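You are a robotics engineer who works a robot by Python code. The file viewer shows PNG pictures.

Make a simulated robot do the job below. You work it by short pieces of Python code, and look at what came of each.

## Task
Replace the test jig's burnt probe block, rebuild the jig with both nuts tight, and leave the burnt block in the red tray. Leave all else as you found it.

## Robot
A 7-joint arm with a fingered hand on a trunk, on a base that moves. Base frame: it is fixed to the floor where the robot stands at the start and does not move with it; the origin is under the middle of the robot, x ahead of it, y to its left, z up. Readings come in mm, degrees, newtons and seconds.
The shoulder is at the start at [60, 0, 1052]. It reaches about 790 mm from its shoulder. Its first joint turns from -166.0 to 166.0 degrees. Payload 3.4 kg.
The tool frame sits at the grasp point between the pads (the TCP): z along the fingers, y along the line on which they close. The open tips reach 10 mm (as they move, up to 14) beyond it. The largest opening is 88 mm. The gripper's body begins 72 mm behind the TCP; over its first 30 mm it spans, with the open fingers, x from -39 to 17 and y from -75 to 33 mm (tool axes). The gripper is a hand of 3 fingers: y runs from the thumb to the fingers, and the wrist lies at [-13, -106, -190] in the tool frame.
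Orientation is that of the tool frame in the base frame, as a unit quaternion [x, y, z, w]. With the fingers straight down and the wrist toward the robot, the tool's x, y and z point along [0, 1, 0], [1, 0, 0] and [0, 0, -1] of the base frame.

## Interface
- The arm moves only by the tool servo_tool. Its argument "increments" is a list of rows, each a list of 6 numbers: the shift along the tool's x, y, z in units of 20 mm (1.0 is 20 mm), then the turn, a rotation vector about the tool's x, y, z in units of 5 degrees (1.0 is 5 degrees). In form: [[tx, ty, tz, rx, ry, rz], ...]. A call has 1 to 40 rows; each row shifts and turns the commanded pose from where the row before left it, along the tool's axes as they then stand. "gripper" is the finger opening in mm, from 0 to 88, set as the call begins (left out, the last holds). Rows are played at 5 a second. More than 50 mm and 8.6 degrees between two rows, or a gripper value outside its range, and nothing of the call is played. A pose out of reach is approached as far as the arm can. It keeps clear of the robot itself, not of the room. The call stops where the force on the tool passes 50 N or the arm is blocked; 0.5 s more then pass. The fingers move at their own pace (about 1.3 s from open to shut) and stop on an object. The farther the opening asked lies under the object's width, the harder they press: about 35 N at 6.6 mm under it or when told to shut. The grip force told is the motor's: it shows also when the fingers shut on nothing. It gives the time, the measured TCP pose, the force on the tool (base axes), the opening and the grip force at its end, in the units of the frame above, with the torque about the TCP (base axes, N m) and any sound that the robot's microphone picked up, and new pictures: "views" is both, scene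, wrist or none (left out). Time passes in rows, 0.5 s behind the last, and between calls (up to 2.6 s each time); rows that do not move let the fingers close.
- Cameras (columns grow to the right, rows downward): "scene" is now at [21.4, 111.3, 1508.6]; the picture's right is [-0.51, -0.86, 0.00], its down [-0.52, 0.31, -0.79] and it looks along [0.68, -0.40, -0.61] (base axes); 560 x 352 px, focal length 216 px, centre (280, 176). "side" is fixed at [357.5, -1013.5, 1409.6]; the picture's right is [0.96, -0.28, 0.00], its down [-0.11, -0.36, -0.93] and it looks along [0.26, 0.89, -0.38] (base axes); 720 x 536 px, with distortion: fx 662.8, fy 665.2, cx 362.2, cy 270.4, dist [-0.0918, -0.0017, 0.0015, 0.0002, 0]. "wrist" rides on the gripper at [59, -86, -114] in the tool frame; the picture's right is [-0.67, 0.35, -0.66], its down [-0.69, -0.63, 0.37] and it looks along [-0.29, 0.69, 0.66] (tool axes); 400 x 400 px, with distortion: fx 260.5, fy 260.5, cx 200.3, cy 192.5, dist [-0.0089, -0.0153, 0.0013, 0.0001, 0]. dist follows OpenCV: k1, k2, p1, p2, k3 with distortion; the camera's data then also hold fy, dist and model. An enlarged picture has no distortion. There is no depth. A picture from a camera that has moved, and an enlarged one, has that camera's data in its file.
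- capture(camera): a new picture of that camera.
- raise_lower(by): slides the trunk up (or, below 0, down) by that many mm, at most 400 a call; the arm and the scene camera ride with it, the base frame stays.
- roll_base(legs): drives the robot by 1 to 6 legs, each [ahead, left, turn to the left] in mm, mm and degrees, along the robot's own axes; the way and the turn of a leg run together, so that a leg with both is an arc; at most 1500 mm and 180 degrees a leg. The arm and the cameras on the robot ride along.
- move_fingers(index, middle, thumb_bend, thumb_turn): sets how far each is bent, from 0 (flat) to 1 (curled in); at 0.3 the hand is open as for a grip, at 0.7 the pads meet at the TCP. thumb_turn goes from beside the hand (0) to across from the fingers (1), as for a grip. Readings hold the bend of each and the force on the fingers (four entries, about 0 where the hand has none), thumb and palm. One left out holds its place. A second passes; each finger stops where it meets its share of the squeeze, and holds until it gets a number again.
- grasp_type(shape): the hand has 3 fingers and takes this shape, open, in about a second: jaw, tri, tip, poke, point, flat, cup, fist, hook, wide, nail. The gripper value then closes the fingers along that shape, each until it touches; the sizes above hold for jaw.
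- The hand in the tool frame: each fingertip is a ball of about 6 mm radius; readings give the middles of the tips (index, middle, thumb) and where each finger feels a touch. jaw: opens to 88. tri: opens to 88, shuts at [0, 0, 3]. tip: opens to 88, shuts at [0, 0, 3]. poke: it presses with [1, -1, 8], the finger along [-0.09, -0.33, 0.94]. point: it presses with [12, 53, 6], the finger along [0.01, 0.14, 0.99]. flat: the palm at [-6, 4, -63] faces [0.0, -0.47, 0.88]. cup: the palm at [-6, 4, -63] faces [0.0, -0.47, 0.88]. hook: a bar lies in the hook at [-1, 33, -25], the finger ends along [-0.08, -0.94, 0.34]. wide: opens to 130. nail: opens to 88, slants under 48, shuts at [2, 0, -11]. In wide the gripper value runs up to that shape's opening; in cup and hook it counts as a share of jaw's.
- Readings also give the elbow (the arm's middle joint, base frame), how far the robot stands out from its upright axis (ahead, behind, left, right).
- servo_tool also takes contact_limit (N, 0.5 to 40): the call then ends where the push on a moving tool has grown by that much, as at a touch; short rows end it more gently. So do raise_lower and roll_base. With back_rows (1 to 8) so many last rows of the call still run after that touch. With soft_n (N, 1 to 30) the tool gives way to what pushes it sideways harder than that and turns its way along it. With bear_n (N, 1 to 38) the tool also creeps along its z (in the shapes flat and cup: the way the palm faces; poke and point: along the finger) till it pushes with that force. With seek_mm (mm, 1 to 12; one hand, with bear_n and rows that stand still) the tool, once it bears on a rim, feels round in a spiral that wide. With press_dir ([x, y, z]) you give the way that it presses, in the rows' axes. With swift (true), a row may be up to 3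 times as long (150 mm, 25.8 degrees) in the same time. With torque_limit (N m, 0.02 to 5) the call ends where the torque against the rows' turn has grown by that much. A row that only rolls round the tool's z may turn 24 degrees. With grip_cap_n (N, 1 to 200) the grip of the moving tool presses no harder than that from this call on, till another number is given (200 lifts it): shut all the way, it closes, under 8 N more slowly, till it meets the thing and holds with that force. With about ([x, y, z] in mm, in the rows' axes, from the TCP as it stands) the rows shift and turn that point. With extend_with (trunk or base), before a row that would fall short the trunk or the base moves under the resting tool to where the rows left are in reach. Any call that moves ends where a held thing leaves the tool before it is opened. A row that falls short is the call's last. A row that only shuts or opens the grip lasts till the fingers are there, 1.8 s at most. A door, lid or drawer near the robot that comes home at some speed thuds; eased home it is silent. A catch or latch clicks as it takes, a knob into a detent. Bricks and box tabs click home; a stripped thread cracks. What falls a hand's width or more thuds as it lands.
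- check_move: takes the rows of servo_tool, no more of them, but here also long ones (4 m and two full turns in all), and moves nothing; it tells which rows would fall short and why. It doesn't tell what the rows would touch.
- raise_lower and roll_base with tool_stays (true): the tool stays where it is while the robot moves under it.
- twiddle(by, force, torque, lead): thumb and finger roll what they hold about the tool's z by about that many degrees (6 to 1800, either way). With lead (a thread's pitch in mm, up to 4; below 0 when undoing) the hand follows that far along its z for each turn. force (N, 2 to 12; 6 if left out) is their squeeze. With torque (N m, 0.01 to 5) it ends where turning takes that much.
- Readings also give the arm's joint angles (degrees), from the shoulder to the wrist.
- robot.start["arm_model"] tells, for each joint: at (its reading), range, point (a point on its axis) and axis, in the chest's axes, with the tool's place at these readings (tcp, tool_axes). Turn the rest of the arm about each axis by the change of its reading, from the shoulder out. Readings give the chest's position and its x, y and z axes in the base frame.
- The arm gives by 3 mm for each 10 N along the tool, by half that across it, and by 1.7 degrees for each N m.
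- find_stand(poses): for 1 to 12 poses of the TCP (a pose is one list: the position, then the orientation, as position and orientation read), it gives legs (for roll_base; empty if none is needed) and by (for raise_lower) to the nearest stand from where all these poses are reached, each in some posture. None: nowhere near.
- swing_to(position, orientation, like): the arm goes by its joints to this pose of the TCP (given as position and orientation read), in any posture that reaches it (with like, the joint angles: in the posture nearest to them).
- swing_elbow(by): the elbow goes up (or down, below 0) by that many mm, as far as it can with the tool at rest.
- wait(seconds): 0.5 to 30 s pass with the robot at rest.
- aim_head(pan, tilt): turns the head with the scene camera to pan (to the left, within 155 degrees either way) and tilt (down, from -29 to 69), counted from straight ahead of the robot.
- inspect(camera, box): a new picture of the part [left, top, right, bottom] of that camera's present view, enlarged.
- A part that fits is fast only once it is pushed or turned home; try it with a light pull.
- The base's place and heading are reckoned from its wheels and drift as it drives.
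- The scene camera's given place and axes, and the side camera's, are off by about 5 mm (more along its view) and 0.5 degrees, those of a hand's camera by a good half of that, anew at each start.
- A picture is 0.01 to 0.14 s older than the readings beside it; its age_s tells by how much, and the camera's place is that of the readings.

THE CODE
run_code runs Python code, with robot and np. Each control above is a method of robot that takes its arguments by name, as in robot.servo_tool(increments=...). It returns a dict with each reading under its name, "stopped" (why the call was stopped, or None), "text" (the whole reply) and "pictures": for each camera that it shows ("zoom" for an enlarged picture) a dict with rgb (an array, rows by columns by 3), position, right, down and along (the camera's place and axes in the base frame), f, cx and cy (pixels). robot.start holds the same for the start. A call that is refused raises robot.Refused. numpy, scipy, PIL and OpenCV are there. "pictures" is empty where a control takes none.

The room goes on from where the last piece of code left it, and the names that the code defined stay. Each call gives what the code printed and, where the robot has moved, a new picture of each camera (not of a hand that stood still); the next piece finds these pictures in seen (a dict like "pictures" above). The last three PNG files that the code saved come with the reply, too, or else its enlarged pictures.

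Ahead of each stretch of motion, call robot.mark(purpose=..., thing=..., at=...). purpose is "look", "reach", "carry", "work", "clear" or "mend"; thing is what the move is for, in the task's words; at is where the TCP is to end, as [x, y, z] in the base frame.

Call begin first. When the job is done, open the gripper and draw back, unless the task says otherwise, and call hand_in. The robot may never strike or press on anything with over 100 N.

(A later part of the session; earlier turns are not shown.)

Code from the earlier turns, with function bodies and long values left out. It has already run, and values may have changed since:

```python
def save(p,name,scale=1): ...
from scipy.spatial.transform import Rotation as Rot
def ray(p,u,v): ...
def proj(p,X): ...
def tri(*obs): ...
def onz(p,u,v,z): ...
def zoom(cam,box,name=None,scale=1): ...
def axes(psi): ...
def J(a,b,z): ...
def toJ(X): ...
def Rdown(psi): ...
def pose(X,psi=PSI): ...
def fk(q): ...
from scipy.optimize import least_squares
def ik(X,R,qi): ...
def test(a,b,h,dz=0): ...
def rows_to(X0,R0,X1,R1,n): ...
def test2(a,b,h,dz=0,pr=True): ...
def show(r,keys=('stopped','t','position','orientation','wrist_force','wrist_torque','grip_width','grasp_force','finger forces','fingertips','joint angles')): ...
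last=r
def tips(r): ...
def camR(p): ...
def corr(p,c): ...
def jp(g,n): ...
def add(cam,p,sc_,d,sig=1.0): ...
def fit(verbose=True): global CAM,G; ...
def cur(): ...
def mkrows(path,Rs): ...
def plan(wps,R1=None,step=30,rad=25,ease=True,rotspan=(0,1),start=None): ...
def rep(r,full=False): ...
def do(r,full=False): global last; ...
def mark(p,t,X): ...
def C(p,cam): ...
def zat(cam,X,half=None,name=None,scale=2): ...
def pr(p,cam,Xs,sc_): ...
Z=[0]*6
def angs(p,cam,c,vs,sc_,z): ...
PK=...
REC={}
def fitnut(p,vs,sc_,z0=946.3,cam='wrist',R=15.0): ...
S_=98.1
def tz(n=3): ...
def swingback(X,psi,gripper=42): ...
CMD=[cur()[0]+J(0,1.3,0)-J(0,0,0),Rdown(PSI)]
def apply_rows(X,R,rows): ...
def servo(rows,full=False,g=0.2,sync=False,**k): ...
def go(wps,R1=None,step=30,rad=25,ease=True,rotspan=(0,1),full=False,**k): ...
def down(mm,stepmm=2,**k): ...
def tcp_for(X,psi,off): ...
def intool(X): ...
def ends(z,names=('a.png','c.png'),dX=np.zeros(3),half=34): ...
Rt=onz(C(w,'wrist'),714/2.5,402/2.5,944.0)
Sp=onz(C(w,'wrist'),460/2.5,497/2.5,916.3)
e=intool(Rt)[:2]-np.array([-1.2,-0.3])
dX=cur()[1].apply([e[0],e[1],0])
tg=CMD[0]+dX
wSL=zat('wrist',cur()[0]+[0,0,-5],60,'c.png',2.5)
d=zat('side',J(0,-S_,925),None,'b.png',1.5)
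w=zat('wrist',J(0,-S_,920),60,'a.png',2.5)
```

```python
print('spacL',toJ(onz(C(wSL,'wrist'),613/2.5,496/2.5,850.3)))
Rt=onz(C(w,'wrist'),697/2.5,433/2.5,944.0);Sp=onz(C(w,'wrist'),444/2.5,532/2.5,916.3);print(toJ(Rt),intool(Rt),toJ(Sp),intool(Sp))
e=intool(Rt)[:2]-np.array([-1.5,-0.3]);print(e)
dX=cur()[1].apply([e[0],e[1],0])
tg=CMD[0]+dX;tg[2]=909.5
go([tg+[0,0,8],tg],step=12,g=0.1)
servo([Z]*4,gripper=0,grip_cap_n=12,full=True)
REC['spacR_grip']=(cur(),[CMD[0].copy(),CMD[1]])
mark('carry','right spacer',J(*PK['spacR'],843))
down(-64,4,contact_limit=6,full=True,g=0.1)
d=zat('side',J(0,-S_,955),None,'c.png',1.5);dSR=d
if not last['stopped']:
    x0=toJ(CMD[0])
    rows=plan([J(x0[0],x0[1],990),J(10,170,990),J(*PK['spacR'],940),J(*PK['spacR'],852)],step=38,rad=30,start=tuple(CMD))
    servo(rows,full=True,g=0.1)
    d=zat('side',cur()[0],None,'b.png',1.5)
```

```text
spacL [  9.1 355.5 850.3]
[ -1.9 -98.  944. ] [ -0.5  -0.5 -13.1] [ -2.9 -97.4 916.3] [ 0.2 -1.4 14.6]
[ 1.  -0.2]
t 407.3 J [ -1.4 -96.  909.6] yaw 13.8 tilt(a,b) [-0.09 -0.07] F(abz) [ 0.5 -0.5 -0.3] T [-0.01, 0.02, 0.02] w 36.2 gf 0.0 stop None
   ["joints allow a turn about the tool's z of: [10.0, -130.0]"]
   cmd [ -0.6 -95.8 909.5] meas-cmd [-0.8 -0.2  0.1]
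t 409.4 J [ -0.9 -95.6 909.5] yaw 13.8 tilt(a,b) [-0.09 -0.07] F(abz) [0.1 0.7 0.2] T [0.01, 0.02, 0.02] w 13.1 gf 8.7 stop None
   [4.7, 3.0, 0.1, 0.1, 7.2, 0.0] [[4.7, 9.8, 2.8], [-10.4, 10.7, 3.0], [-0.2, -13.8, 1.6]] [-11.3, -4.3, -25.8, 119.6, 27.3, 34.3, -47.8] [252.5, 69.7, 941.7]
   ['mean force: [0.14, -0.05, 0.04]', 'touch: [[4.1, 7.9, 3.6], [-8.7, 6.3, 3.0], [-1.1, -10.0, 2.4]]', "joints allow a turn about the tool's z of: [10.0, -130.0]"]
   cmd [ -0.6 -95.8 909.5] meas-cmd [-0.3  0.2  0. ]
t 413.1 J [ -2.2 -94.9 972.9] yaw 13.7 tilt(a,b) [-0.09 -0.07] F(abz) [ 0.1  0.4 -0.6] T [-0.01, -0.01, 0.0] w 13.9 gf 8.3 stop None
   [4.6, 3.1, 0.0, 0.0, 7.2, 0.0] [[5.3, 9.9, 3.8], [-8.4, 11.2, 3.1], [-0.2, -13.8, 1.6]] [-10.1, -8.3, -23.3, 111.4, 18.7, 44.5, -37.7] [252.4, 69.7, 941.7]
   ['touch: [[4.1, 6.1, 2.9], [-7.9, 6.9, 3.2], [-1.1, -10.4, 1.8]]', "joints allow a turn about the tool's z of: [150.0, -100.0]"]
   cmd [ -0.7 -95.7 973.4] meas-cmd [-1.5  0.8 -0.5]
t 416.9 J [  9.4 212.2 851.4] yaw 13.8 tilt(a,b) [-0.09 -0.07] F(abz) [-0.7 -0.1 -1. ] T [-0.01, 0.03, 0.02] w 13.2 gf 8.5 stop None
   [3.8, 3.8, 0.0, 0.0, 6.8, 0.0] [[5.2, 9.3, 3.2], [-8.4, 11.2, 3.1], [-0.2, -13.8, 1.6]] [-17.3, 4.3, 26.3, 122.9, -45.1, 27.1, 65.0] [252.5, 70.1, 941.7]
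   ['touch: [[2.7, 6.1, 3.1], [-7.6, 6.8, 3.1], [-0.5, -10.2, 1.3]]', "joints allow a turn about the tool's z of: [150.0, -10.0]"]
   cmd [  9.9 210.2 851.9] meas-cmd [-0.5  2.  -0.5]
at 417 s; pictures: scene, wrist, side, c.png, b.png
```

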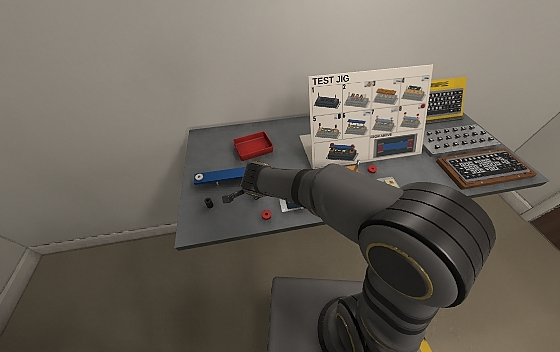

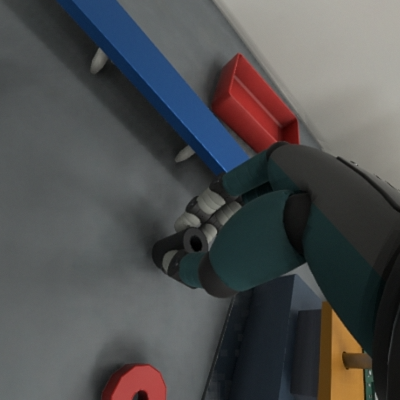

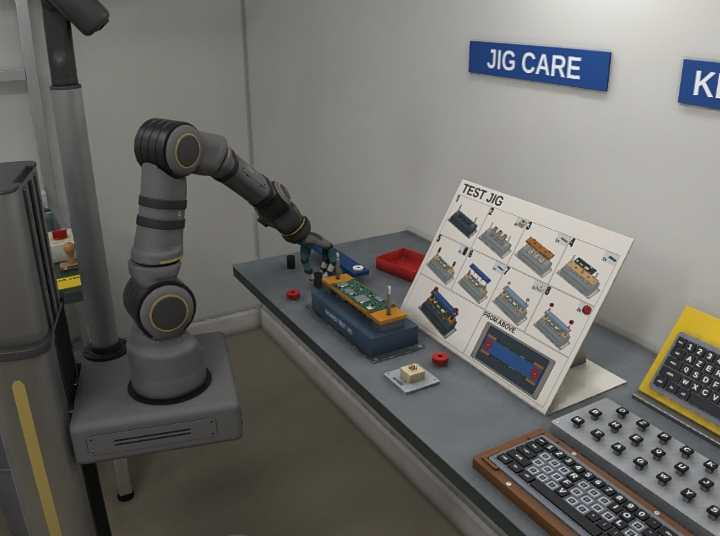

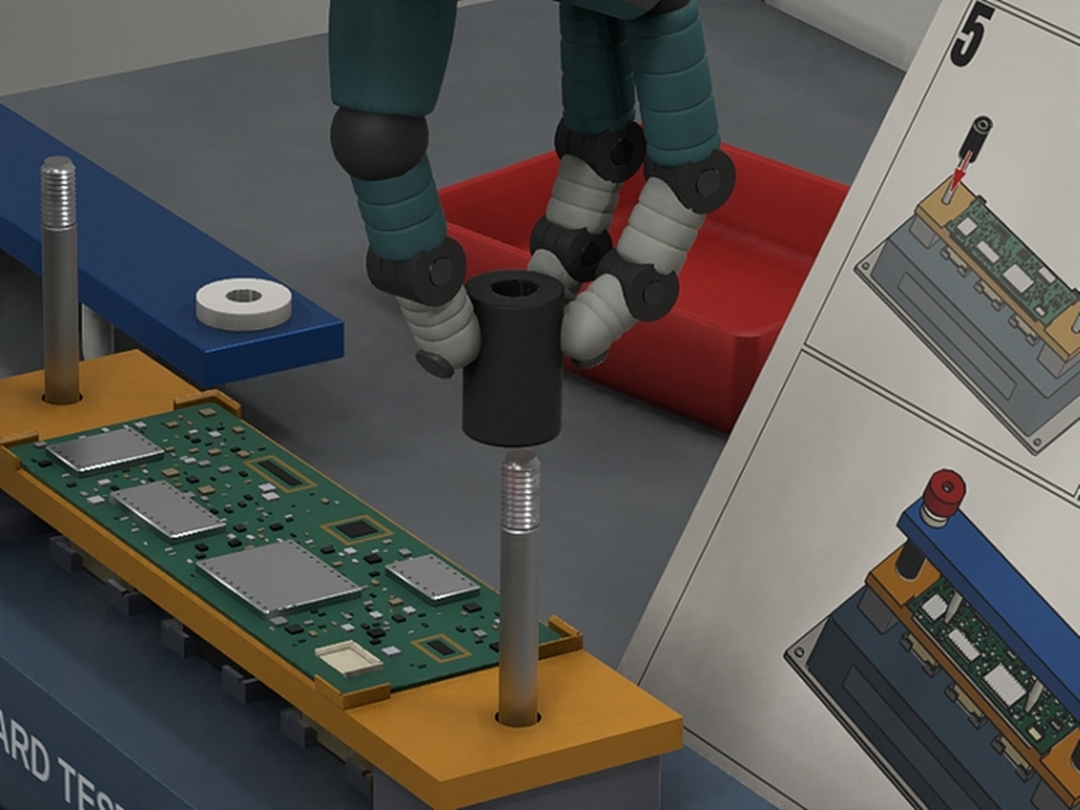

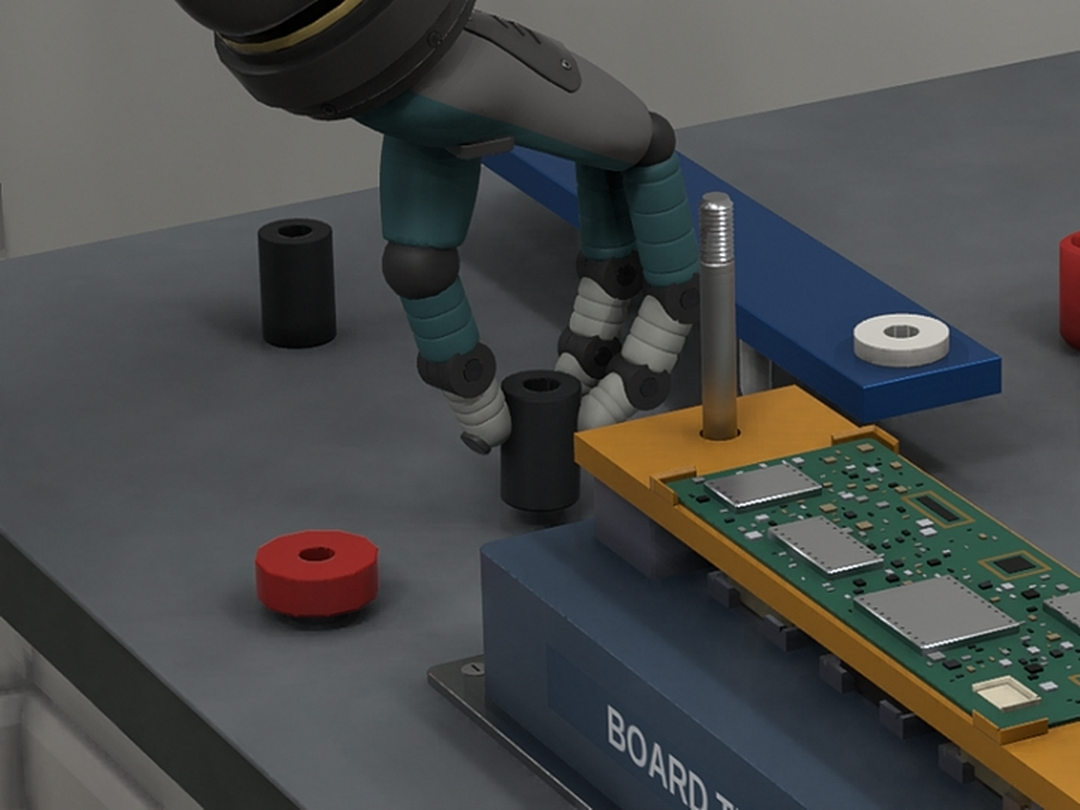

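```python
down(15,1.3,contact_limit=2)
REC['spacR_put']=(cur(),[CMD[0].copy(),CMD[1]])
mark('clear','right spacer',J(10,210,880))
servo([Z,Z,Z],gripper=36)
wSR=zat('wrist',cur()[0]+[0,0,-5],60,'c.png',2.5)
mark('reach','orange plate',J(0,0.5,886))
go([J(10,210,890)],step=30,ease=True,g=0.1)
go([J(8,195,975),J(0,40,975),J(0,0.5,945),J(0,0.5,908)],rad=30,step=38,full=True,gripper=76,g=0.1)
d=zat('side',J(0,0,895),None,'b.png',1.5);w=zoom('wrist',[0,0,400,400],'a.png',2.5)
```

```text
t 419.2 J [  9.9 210.8 843.8] yaw 13.8 tilt(a,b) [-0.09 -0.07] F(abz) [-0.4 -0.4 -0.7] T [0.0, 0.01, 0.0] w 14.1 gf 9.4 stop stopped in row 9: the force on the tool changed by as much as was asked; the commanded pose now lies on the row's line, as far along as the tool got
   ['touch: [[3.2, 6.0, 2.6], [-7.4, 7.2, 3.7], [-1.7, -10.0, 1.7]]', "joints allow a turn about the tool's z of: [160.0, -10.0]", "stopped in row 9: the force on the tool changed by as much as was asked; the commanded pose now lies on the row's line, as far along as the tool got"]
   cmd [  9.9 210.2 843.8] meas-cmd [0.  0.6 0. ]
t 420.9 J [ 10.  210.9 843.9] yaw 13.8 tilt(a,b) [-0.09 -0.07] F(abz) [-0.1 -0.2 -0.1] T [-0.02, 0.0, 0.03] w 35.8 gf 0.0 stop None
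   ['mean force: [0.17, -0.06, 0.01]', "joints allow a turn about the tool's z of: [160.0, -10.0]"]
   cmd [  9.9 210.2 843.8] meas-cmd [0.1 0.7 0.1]
t 422.2 J [ 10.1 212.3 889.7] yaw 13.8 tilt(a,b) [-0.09 -0.07] F(abz) [0.5 0.4 0.5] T [-0.02, 0.02, 0.03] w 35.8 gf 0.1 stop None
   ["joints allow a turn about the tool's z of: [130.0, -10.0]"]
   cmd [ 10.  210.2 890. ] meas-cmd [ 0.1  2.1 -0.3]
t 425.3 J [  1.7  -0.8 910.3] yaw 13.8 tilt(a,b) [-0.09 -0.07] F(abz) [-0.2 -0.9 -1. ] T [0.02, 0.01, 0.02] w 75.0 gf 0.1 stop None
   [0.0, 0.0, 0.0, 0.1, 0.1, 0.0] [[5.3, 42.8, 3.4], [-9.9, 43.5, 3.7], [-0.3, -44.7, 2.6]] [-13.0, -11.0, -9.9, 126.7, 10.3, 28.4, -18.9] [252.4, 69.8, 941.7]
   ["joints allow a turn about the tool's z of: [0.0, -160.0]"]
   cmd [  0.2   0.4 908.2] meas-cmd [ 1.5 -1.2  2.1]
at 425 s; pictures: scene, wrist, side, c.png, b.png, a.png
```

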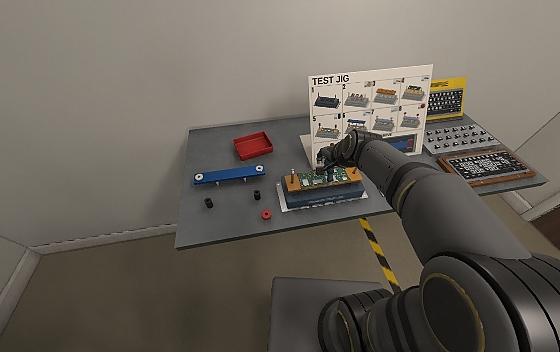

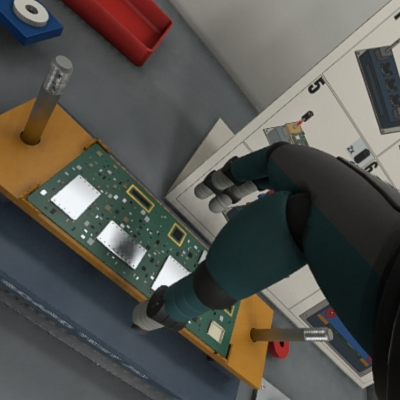

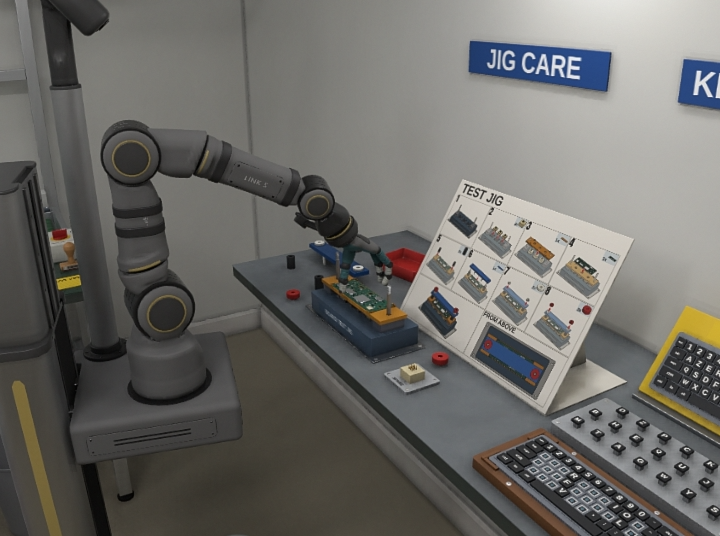

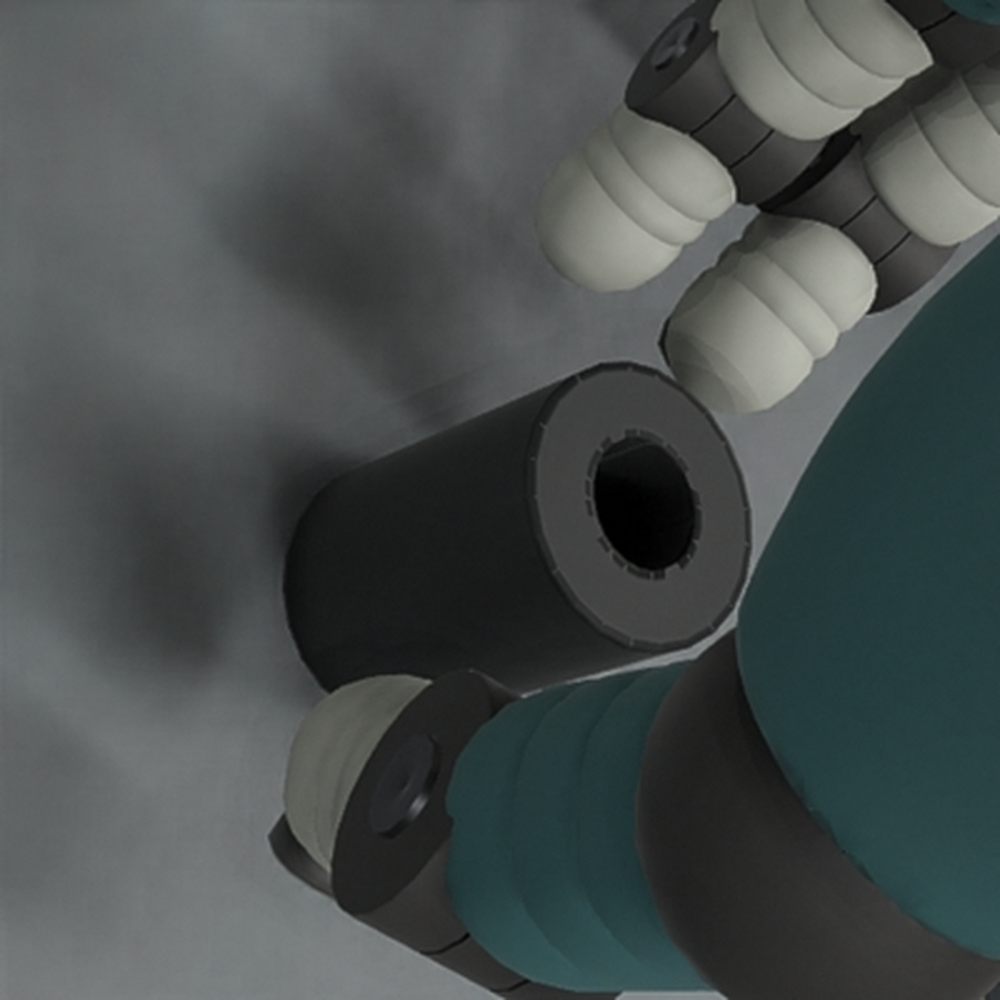

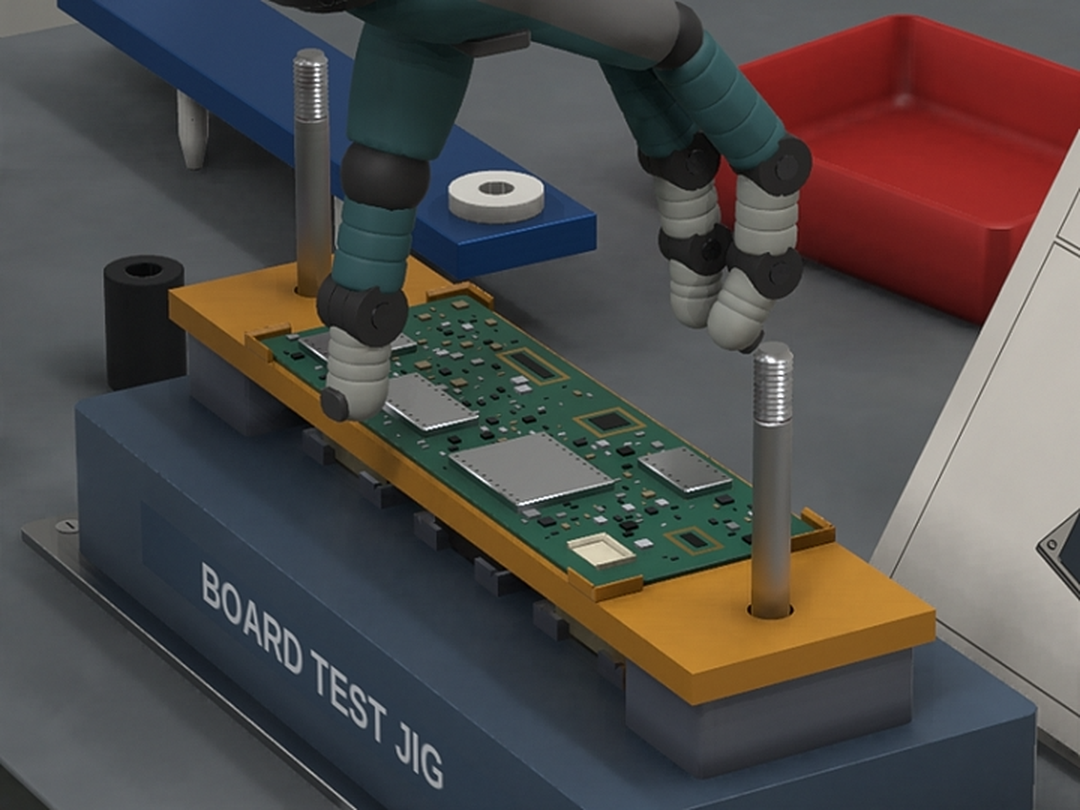

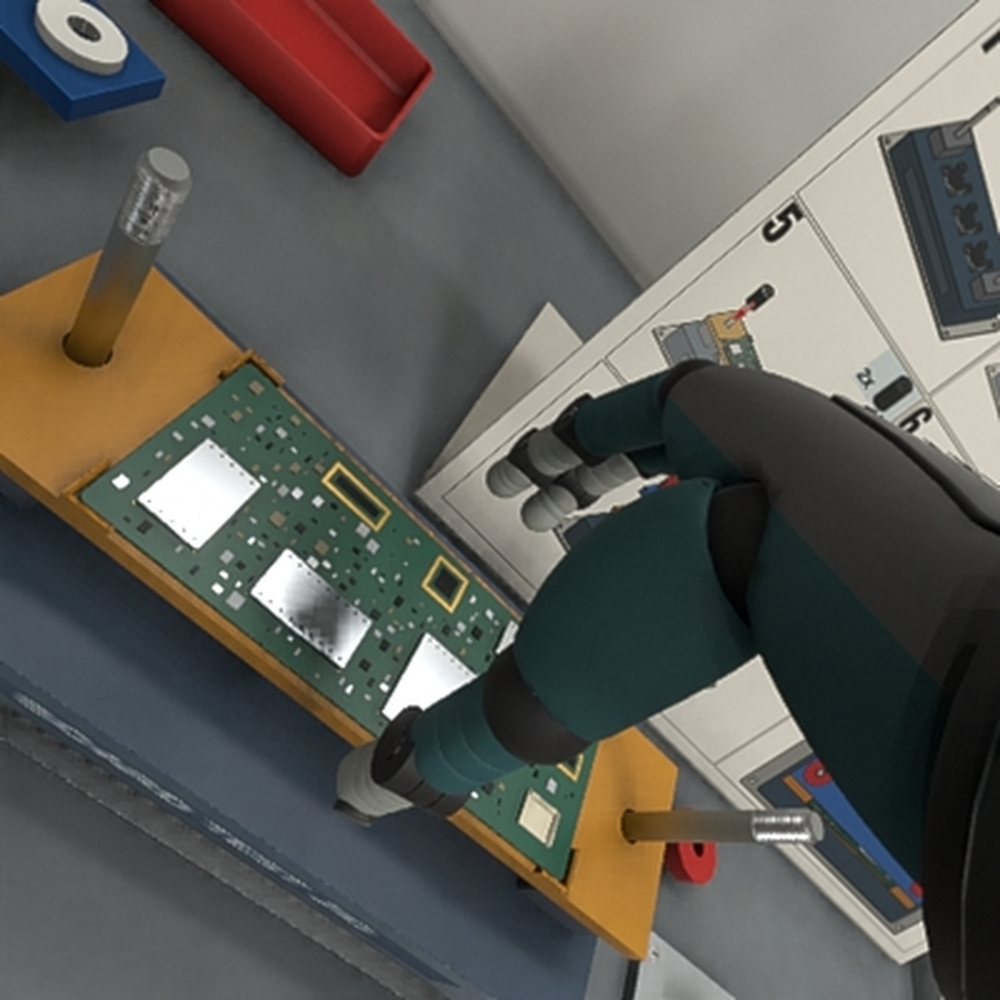

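```python
def shifted(p,x):
    q=dict(C(p,'wrist'));Rz=Rot.from_euler('z',x[3],degrees=True);X0=cur()[0]
    q['position']=X0+Rz.apply(q['position']-X0)+(J(x[0],x[1],x[2])-J(0,0,0))
    for k in('right','down','along'): q[k]=Rz.apply(q[k])
    return q
def locate(obs):
    def f(x): return np.concatenate([(proj(shifted(p,x),X)-np.array(uv)/sc_)/p['f']*1000 for p,sc_,uv,X in obs]+[np.array(x)*0.01])
    s=least_squares(f,np.zeros(4));print('true TCP',toJ(cur()[0])+s.x[:3].round(1),'dyaw',s.x[3].round(2),'res mrad',s.fun[:-4].round(1),'cmd',toJ(CMD[0]));return s.x
x=locate([(w,2.5,(169,164),J(0,S_,944)),(w,2.5,(817,826),J(0,-S_,944)),(w,2.5,(88,348),J(0,S_,886)),(w,2.5,(633,826),J(0,-S_,886))])
print('spacR',toJ(onz(C(wSR,'wrist'),642/2.5,505/2.5,850.3)))
o,dd=ray(C(d,'side'),692/1.5,704/1.5);Xc=onz(C(d,'side'),692/1.5,673/1.5,886);t=(Xc[:2]-o[:2])@dd[:2]/(dd[:2]@dd[:2]);print('plate bottom',(o+t*dd)[2])
```

```text
true TCP [  2.1  -1.1 909. ] dyaw 0.32 res mrad [ 0.2 -0.4  1.6 -0.8  0.1  0.9 -2.5  0.5] cmd [  0.2   0.4 908.2]
spacR [ 10.  206.4 850.3]
plate bottom 879.1272454721429
at 425 s; pictures: none, as the robot has not moved
```

```python
def dJ(a,b,z): return J(a,b,z)-J(0,0,0)
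go([CMD[0]+dJ(-1.2,1.6,-10),CMD[0]+dJ(-1.2,1.6,-22.8)],step=14,g=0.0,contact_limit=6)
servo([Z]*5,gripper=0,grip_cap_n=20,full=True)
REC['plate_grip']=(cur(),[CMD[0].copy(),CMD[1]])
d=zat('side',J(0,0,895),None,'b.png',1.5);w=zoom('wrist',[0,0,400,400],'a.png',2.5);wP0=w
s=zat('scene',J(0,0,890),None,'c.png',2)
```

```text
t 426.6 J [  0.1   1.  887.8] yaw 13.8 tilt(a,b) [-0.09 -0.07] F(abz) [0.3 0.7 0.8] T [0.01, -0.03, -0.02] w 75.0 gf 0.1 stop None
   ["joints allow a turn about the tool's z of: [0.0, -160.0]"]
   cmd [ -1.    2.  885.4] meas-cmd [ 1.1 -1.   2.4]
t 428.8 J [  0.3   0.9 887.6] yaw 13.8 tilt(a,b) [-0.09 -0.07] F(abz) [ 1.1 -0.5 -0.2] T [-0.01, 0.0, 0.0] w 50.5 gf 19.9 stop None
   [13.5, 6.9, 0.1, 0.0, 19.7, 0.0] [[5.5, 30.9, 3.0], [-9.5, 31.0, 3.6], [-0.1, -33.9, 3.2]] [-13.8, -9.5, -10.9, 129.4, 12.5, 24.2, -21.4] [252.5, 69.8, 941.7]
   ['mean force: [0.68, 0.09, 0.16]', 'touch: [[5.7, 28.0, 2.9], [-10.1, 28.1, 3.4], [0.1, -29.9, 2.8]]', "joints allow a turn about the tool's z of: [0.0, -160.0]"]
   cmd [ -1.    2.  885.4] meas-cmd [ 1.3 -1.1  2.2]
at 429 s; pictures: scene, wrist, side, b.png, a.png, c.png
```

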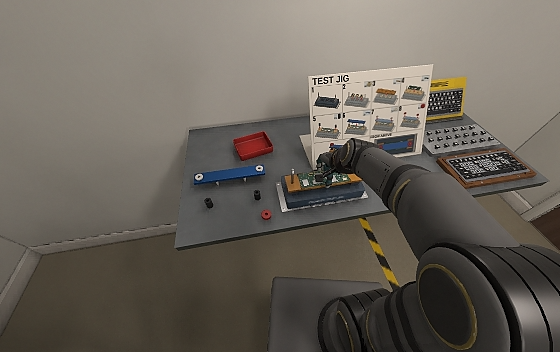

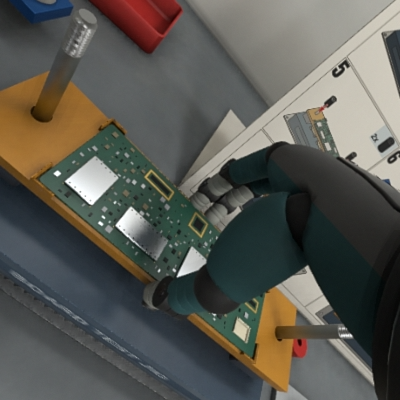

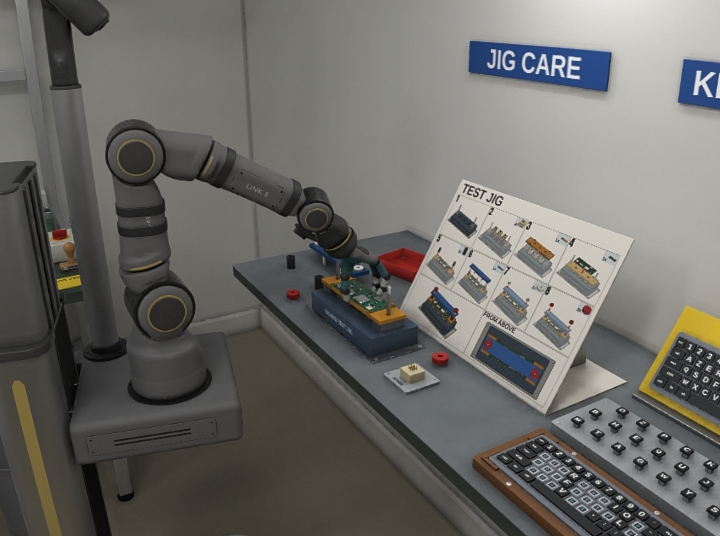

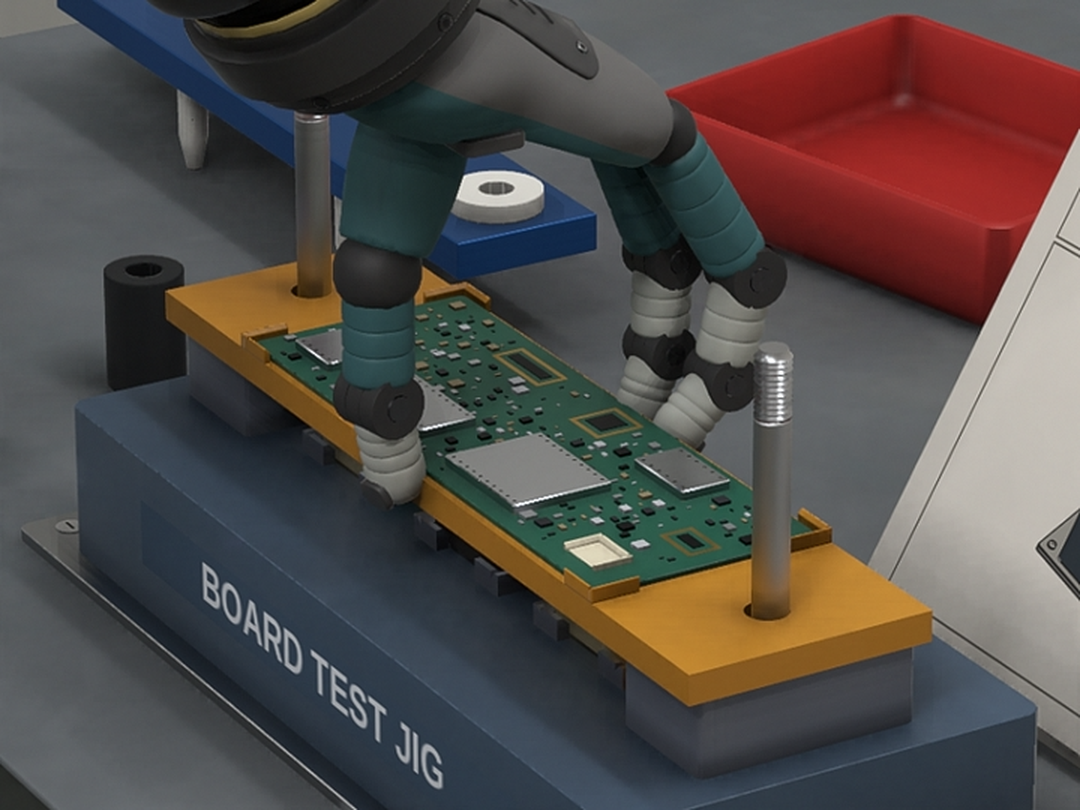

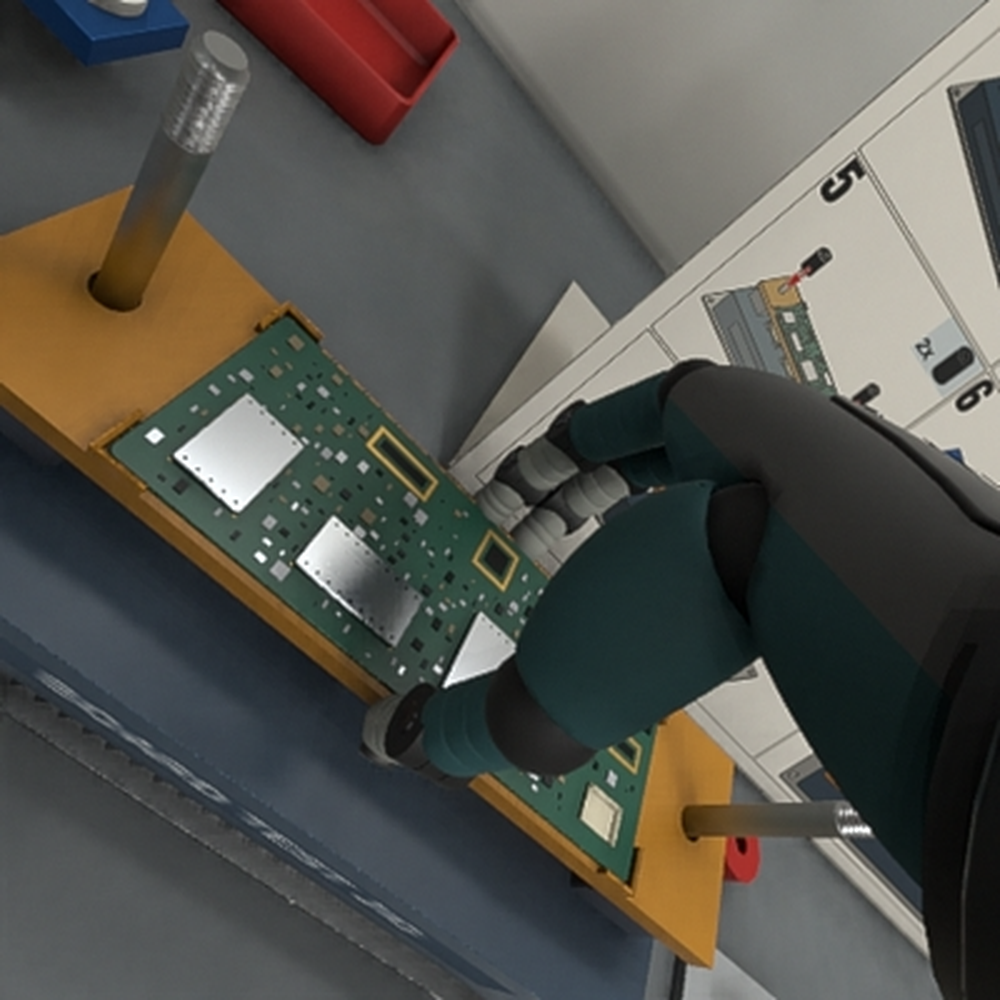

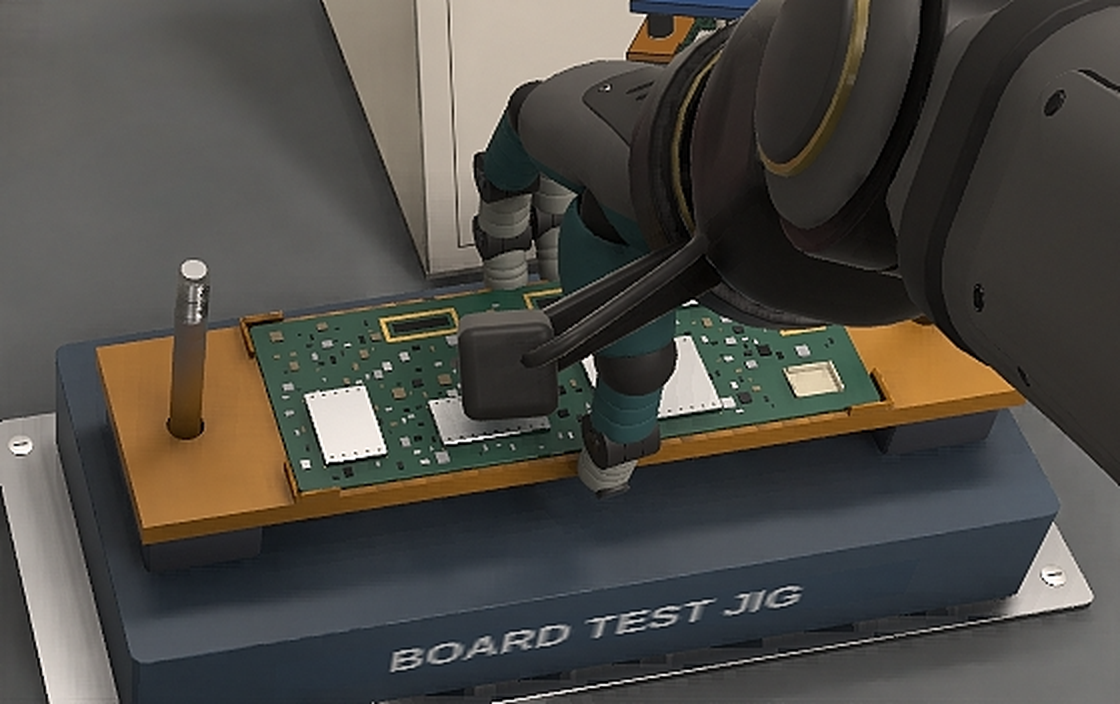

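```python
x=locate([(w,2.5,(224,50),J(0,S_,944)),(w,2.5,(116,289),J(-0.7,S_,886)),(w,2.5,(692,822),J(-0.7,-S_,886))])
mark('carry','orange plate',J(10,283,857))
go([CMD[0]+dJ(0.7,0,4),CMD[0]+dJ(0.7,0,30)],step=5,g=0.0,contact_limit=8,full=True)
d=zat('side',J(0,0,915),None,'b.png',1.5);w=zoom('wrist',[0,0,400,400],'a.png',2.5)
```

```text
true TCP [  1.1  -0.3 885.7] dyaw 0.24 res mrad [ 1.3 -1.  -1.   1.5 -1.2 -0.2] cmd [ -1.    2.  885.4]
t 430.2 J [  1.4   0.  892.6] yaw 13.7 tilt(a,b) [-0.09 -0.07] F(abz) [2.9 0.8 1. ] T [0.0, 0.08, -0.06] w 43.0 gf 19.8 stop stopped in row 4: the force on the tool changed by as much as was asked; the commanded pose now lies on the row's line, as far along as the tool got
   [11.5, 5.8, 0.0, 0.0, 17.1, 0.0] [[5.1, 29.3, 2.8], [-9.5, 30.1, 3.0], [0.3, -29.1, 2.6]] [-13.5, -9.7, -10.5, 128.6, 11.9, 25.2, -20.6] [252.7, 69.9, 941.7]
   ['touch: [[5.7, 26.4, 4.9], [-10.0, 25.9, 2.8], [-3.3, -31.2, 8.6]]', "joints allow a turn about the tool's z of: [0.0, -160.0]", "stopped in row 4: the force on the tool changed by as much as was asked; the commanded pose now lies on the row's line, as far along as the tool got"]
   cmd [ -0.9   2.  892.7] meas-cmd [ 2.3 -2.  -0.1]
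at 430 s; pictures: scene, wrist, side, b.png, a.png
```

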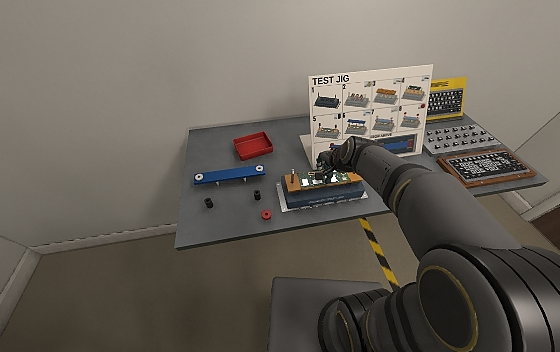

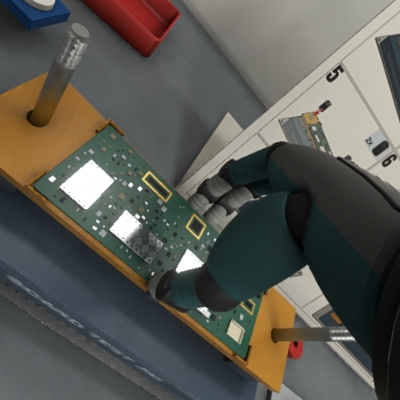

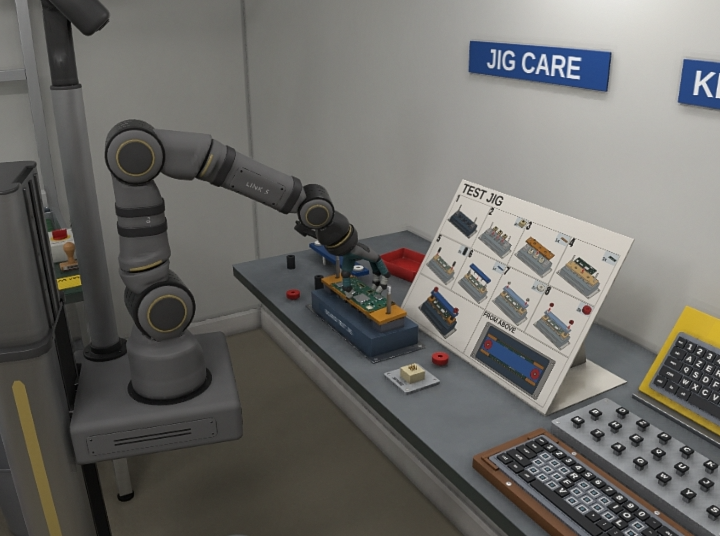

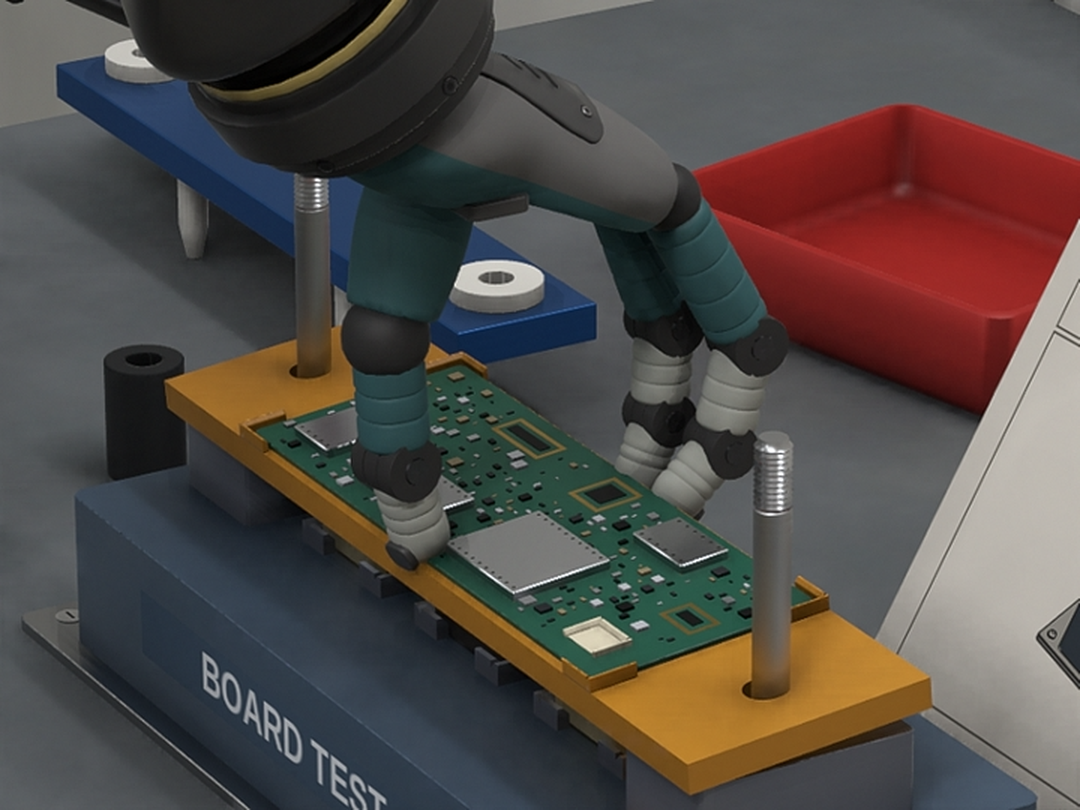

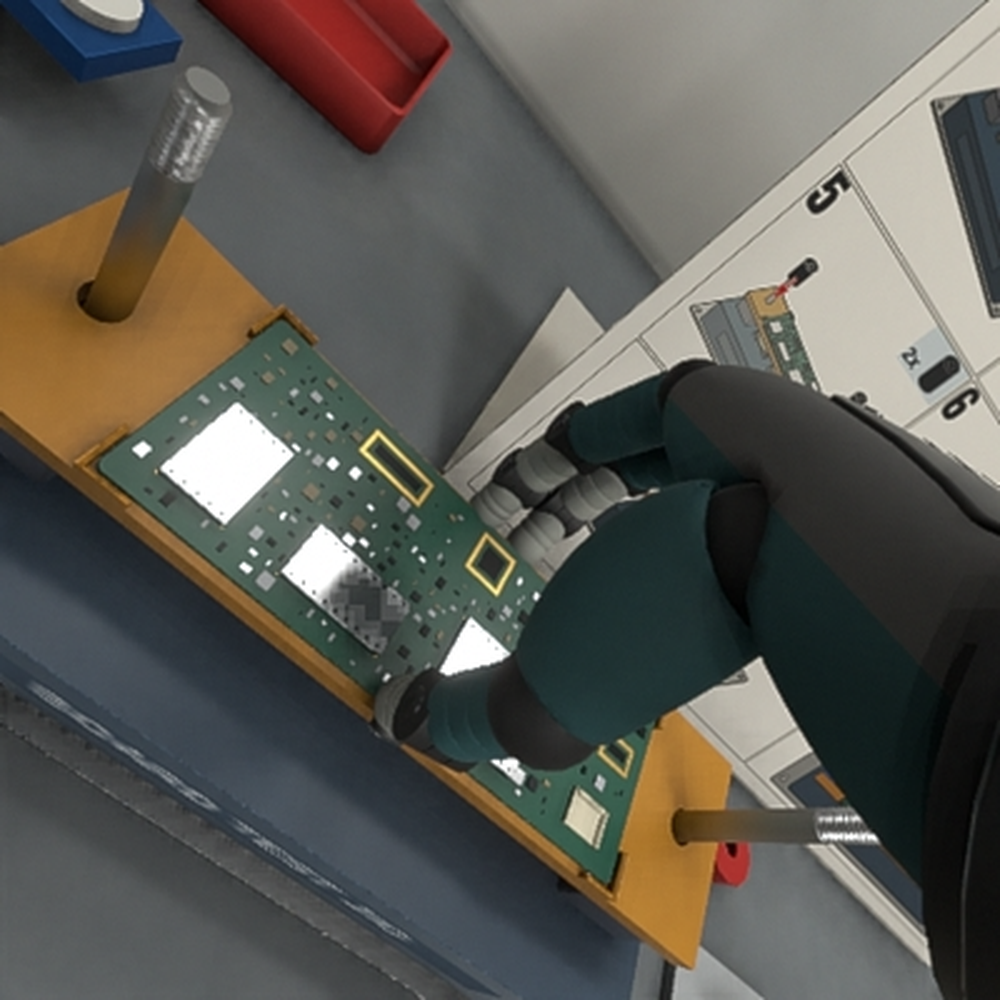

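```python
mark('mend','orange plate',J(0,0,884))
down(2.5,1.0,g=0.0)
servo([Z,Z,Z],gripper=70,full=True)
d=zat('side',J(0,0,895),None,'b.png',1.5);w=zoom('wrist',[0,0,400,400],'a.png',2.5)
T=tips(last);pr(d,'side',dict(idx=T[0],mid=T[1],th=T[2],e1=J(-29.3,0,886),e2=J(-29.3,0,879)),1.5)
pr(w,'wrist',dict(idx=T[0],mid=T[1],th=T[2]),2.5)
```

```text
t 430.9 J [  1.2   0.4 892.6] yaw 13.7 tilt(a,b) [-0.09 -0.07] F(abz) [ 4.5 -0.4  3.6] T [-0.03, 0.13, -0.01] w 42.7 gf 20.1 stop None
   ['touch: [[5.2, 26.6, 3.5], [-9.8, 26.1, 3.4], [-3.3, -30.8, 8.1]]', "joints allow a turn about the tool's z of: [0.0, -160.0]"]
   cmd [ -0.9   2.  890.2] meas-cmd [ 2.1 -1.6  2.4]
t 433.6 J [  1.2   0.2 892.6] yaw 13.8 tilt(a,b) [-0.09 -0.07] F(abz) [-0.7 -0.1  0.3] T [0.01, 0.0, -0.03] w 70.2 gf 0.0 stop None
   [0.1, 0.0, 0.0, 0.1, 0.0, 0.0] [[5.7, 41.0, 3.2], [-10.0, 40.6, 2.9], [-0.4, -42.3, 3.7]] [-13.5, -9.7, -10.5, 128.6, 11.8, 25.2, -20.6] [252.4, 69.8, 941.7]
   ['mean force: [1.06, 0.47, 0.7]', "joints allow a turn about the tool's z of: [0.0, -160.0]"]
   cmd [ -0.9   2.  890.2] meas-cmd [ 2.1 -1.8  2.4]
side idx [687.5 377.3]
side mid [724.  400.9]
side th [370.6 468. ]
side e1 [418.5 468.7]
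side e2 [418.8 498.5]
wrist idx [496.8 490.5]
wrist mid [532.6 527.1]
wrist th [369.3 775.8]
at 434 s; pictures: scene, wrist, side, b.png, a.png
```

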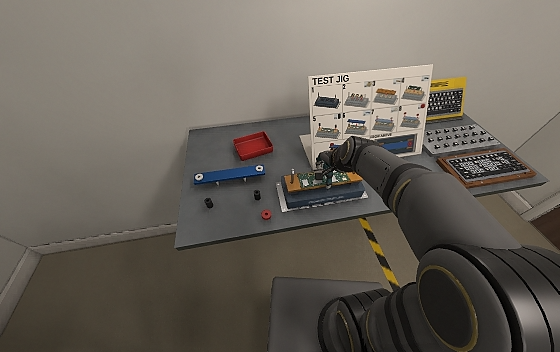

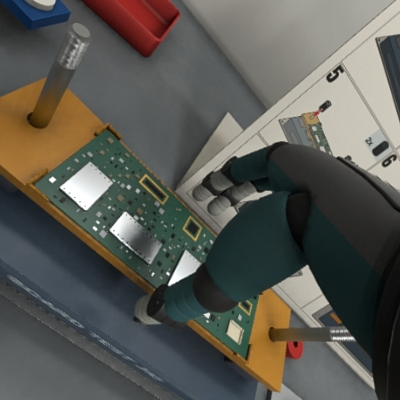

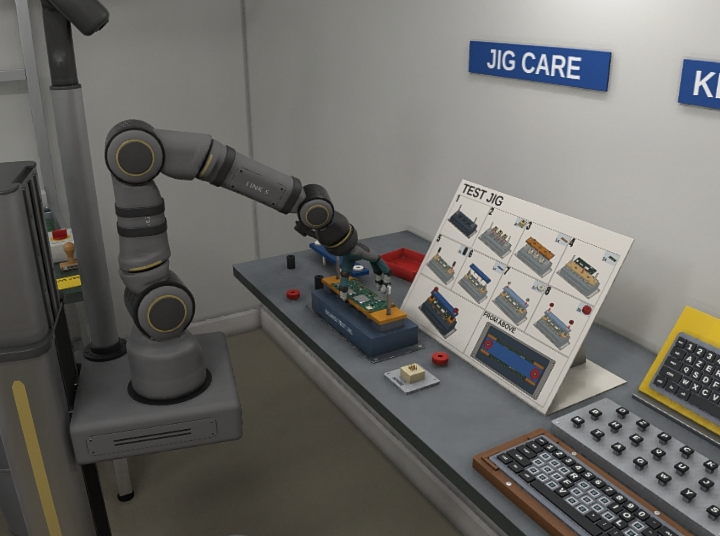

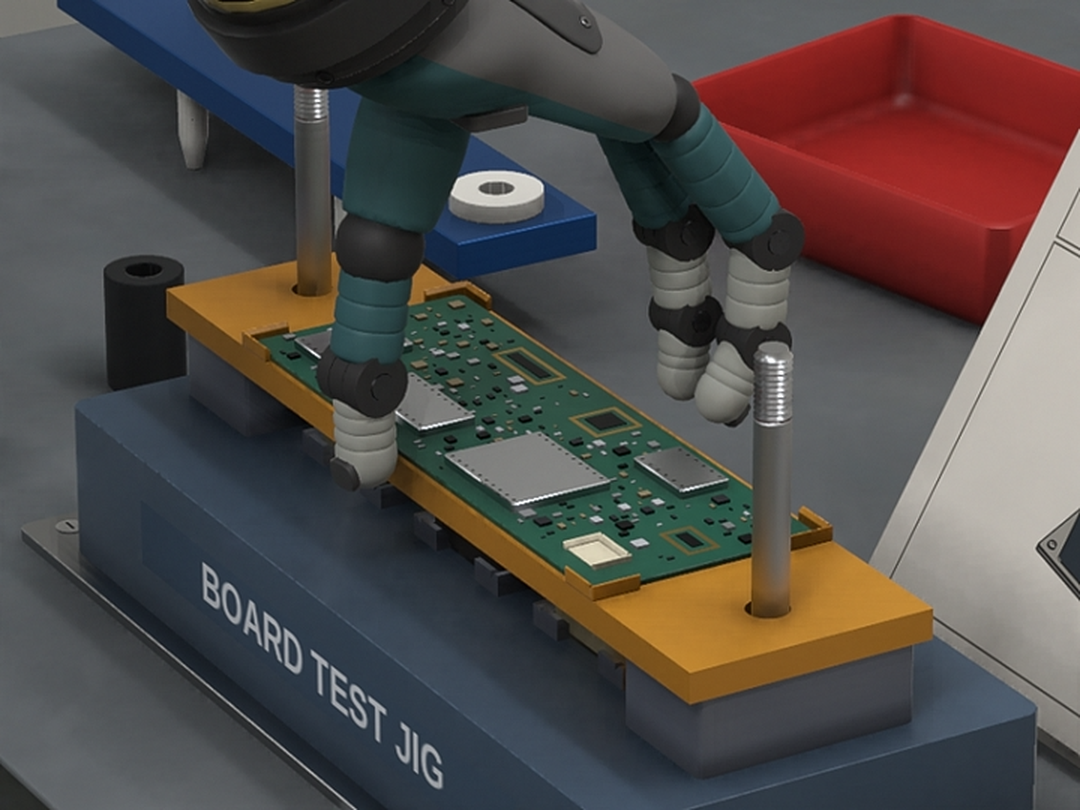

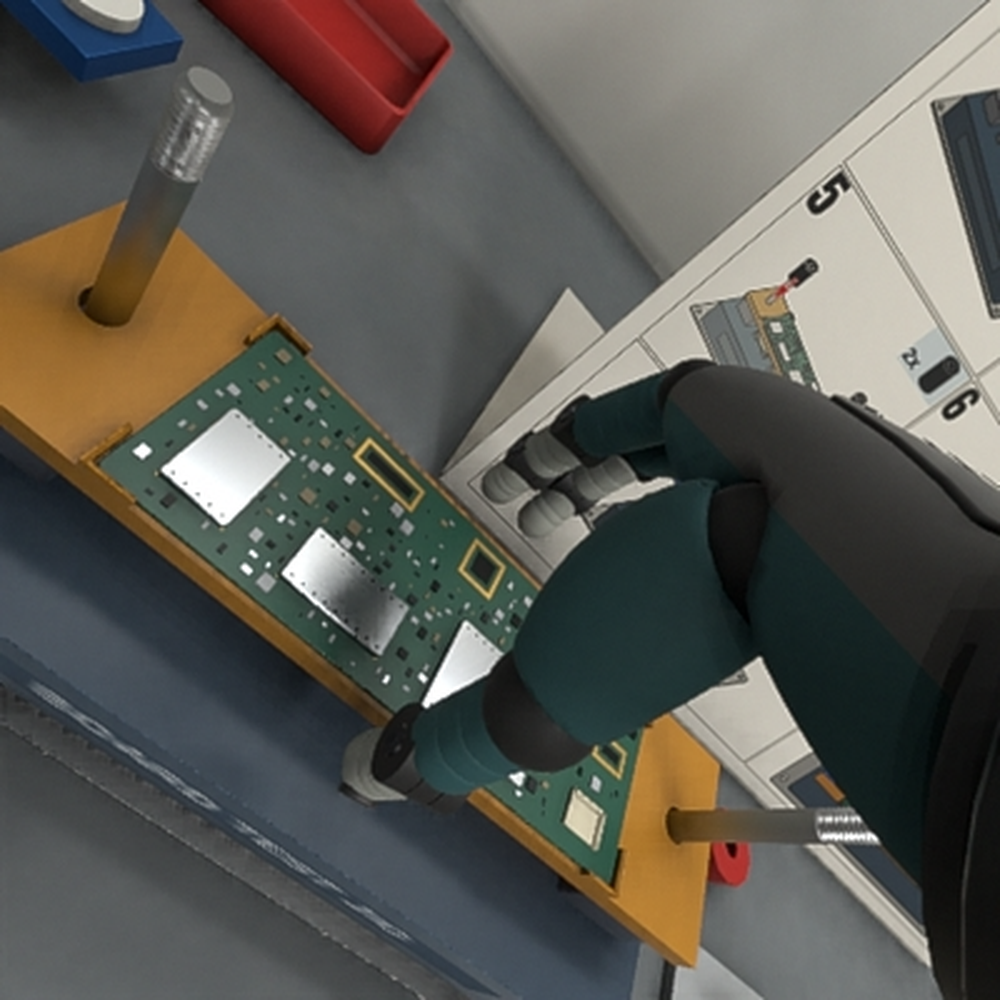

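```python
CMD[0]=cur()[0]
mark('mend','orange plate',J(1,0.5,883))
go([CMD[0]+dJ(0.3,0.5,-9.5)],step=6,g=0.0,gripper=66,grip_cap_n=15)
d=zat('side',J(0,0,895),None,'b.png',1.5);w=zoom('wrist',[0,0,400,400],'a.png',2.5)
T=tips(last);pr(d,'side',dict(idx=T[0],mid=T[1],th=T[2]),1.5);print(toJ(T[0]),toJ(T[1]),toJ(T[2]))
```

```text
t 434.6 J [ -1.1   1.2 880.7] yaw 13.8 tilt(a,b) [-0.09 -0.07] F(abz) [ 0.5 -0.  -0.4] T [0.03, -0.02, 0.01] w 66.7 gf 0.1 stop None
   ["joints allow a turn about the tool's z of: [0.0, 0.0]"]
   cmd [  1.5   0.7 883.1] meas-cmd [-2.6  0.5 -2.4]
side idx [668.3 434.7]
side mid [700.6 453.8]
side th [371. 511.]
[ 37.8   6.5 876.2] [ 37.4  -7.6 877.2] [-40.1   1.6 878. ]
at 435 s; pictures: scene, wrist, side, b.png, a.png
```

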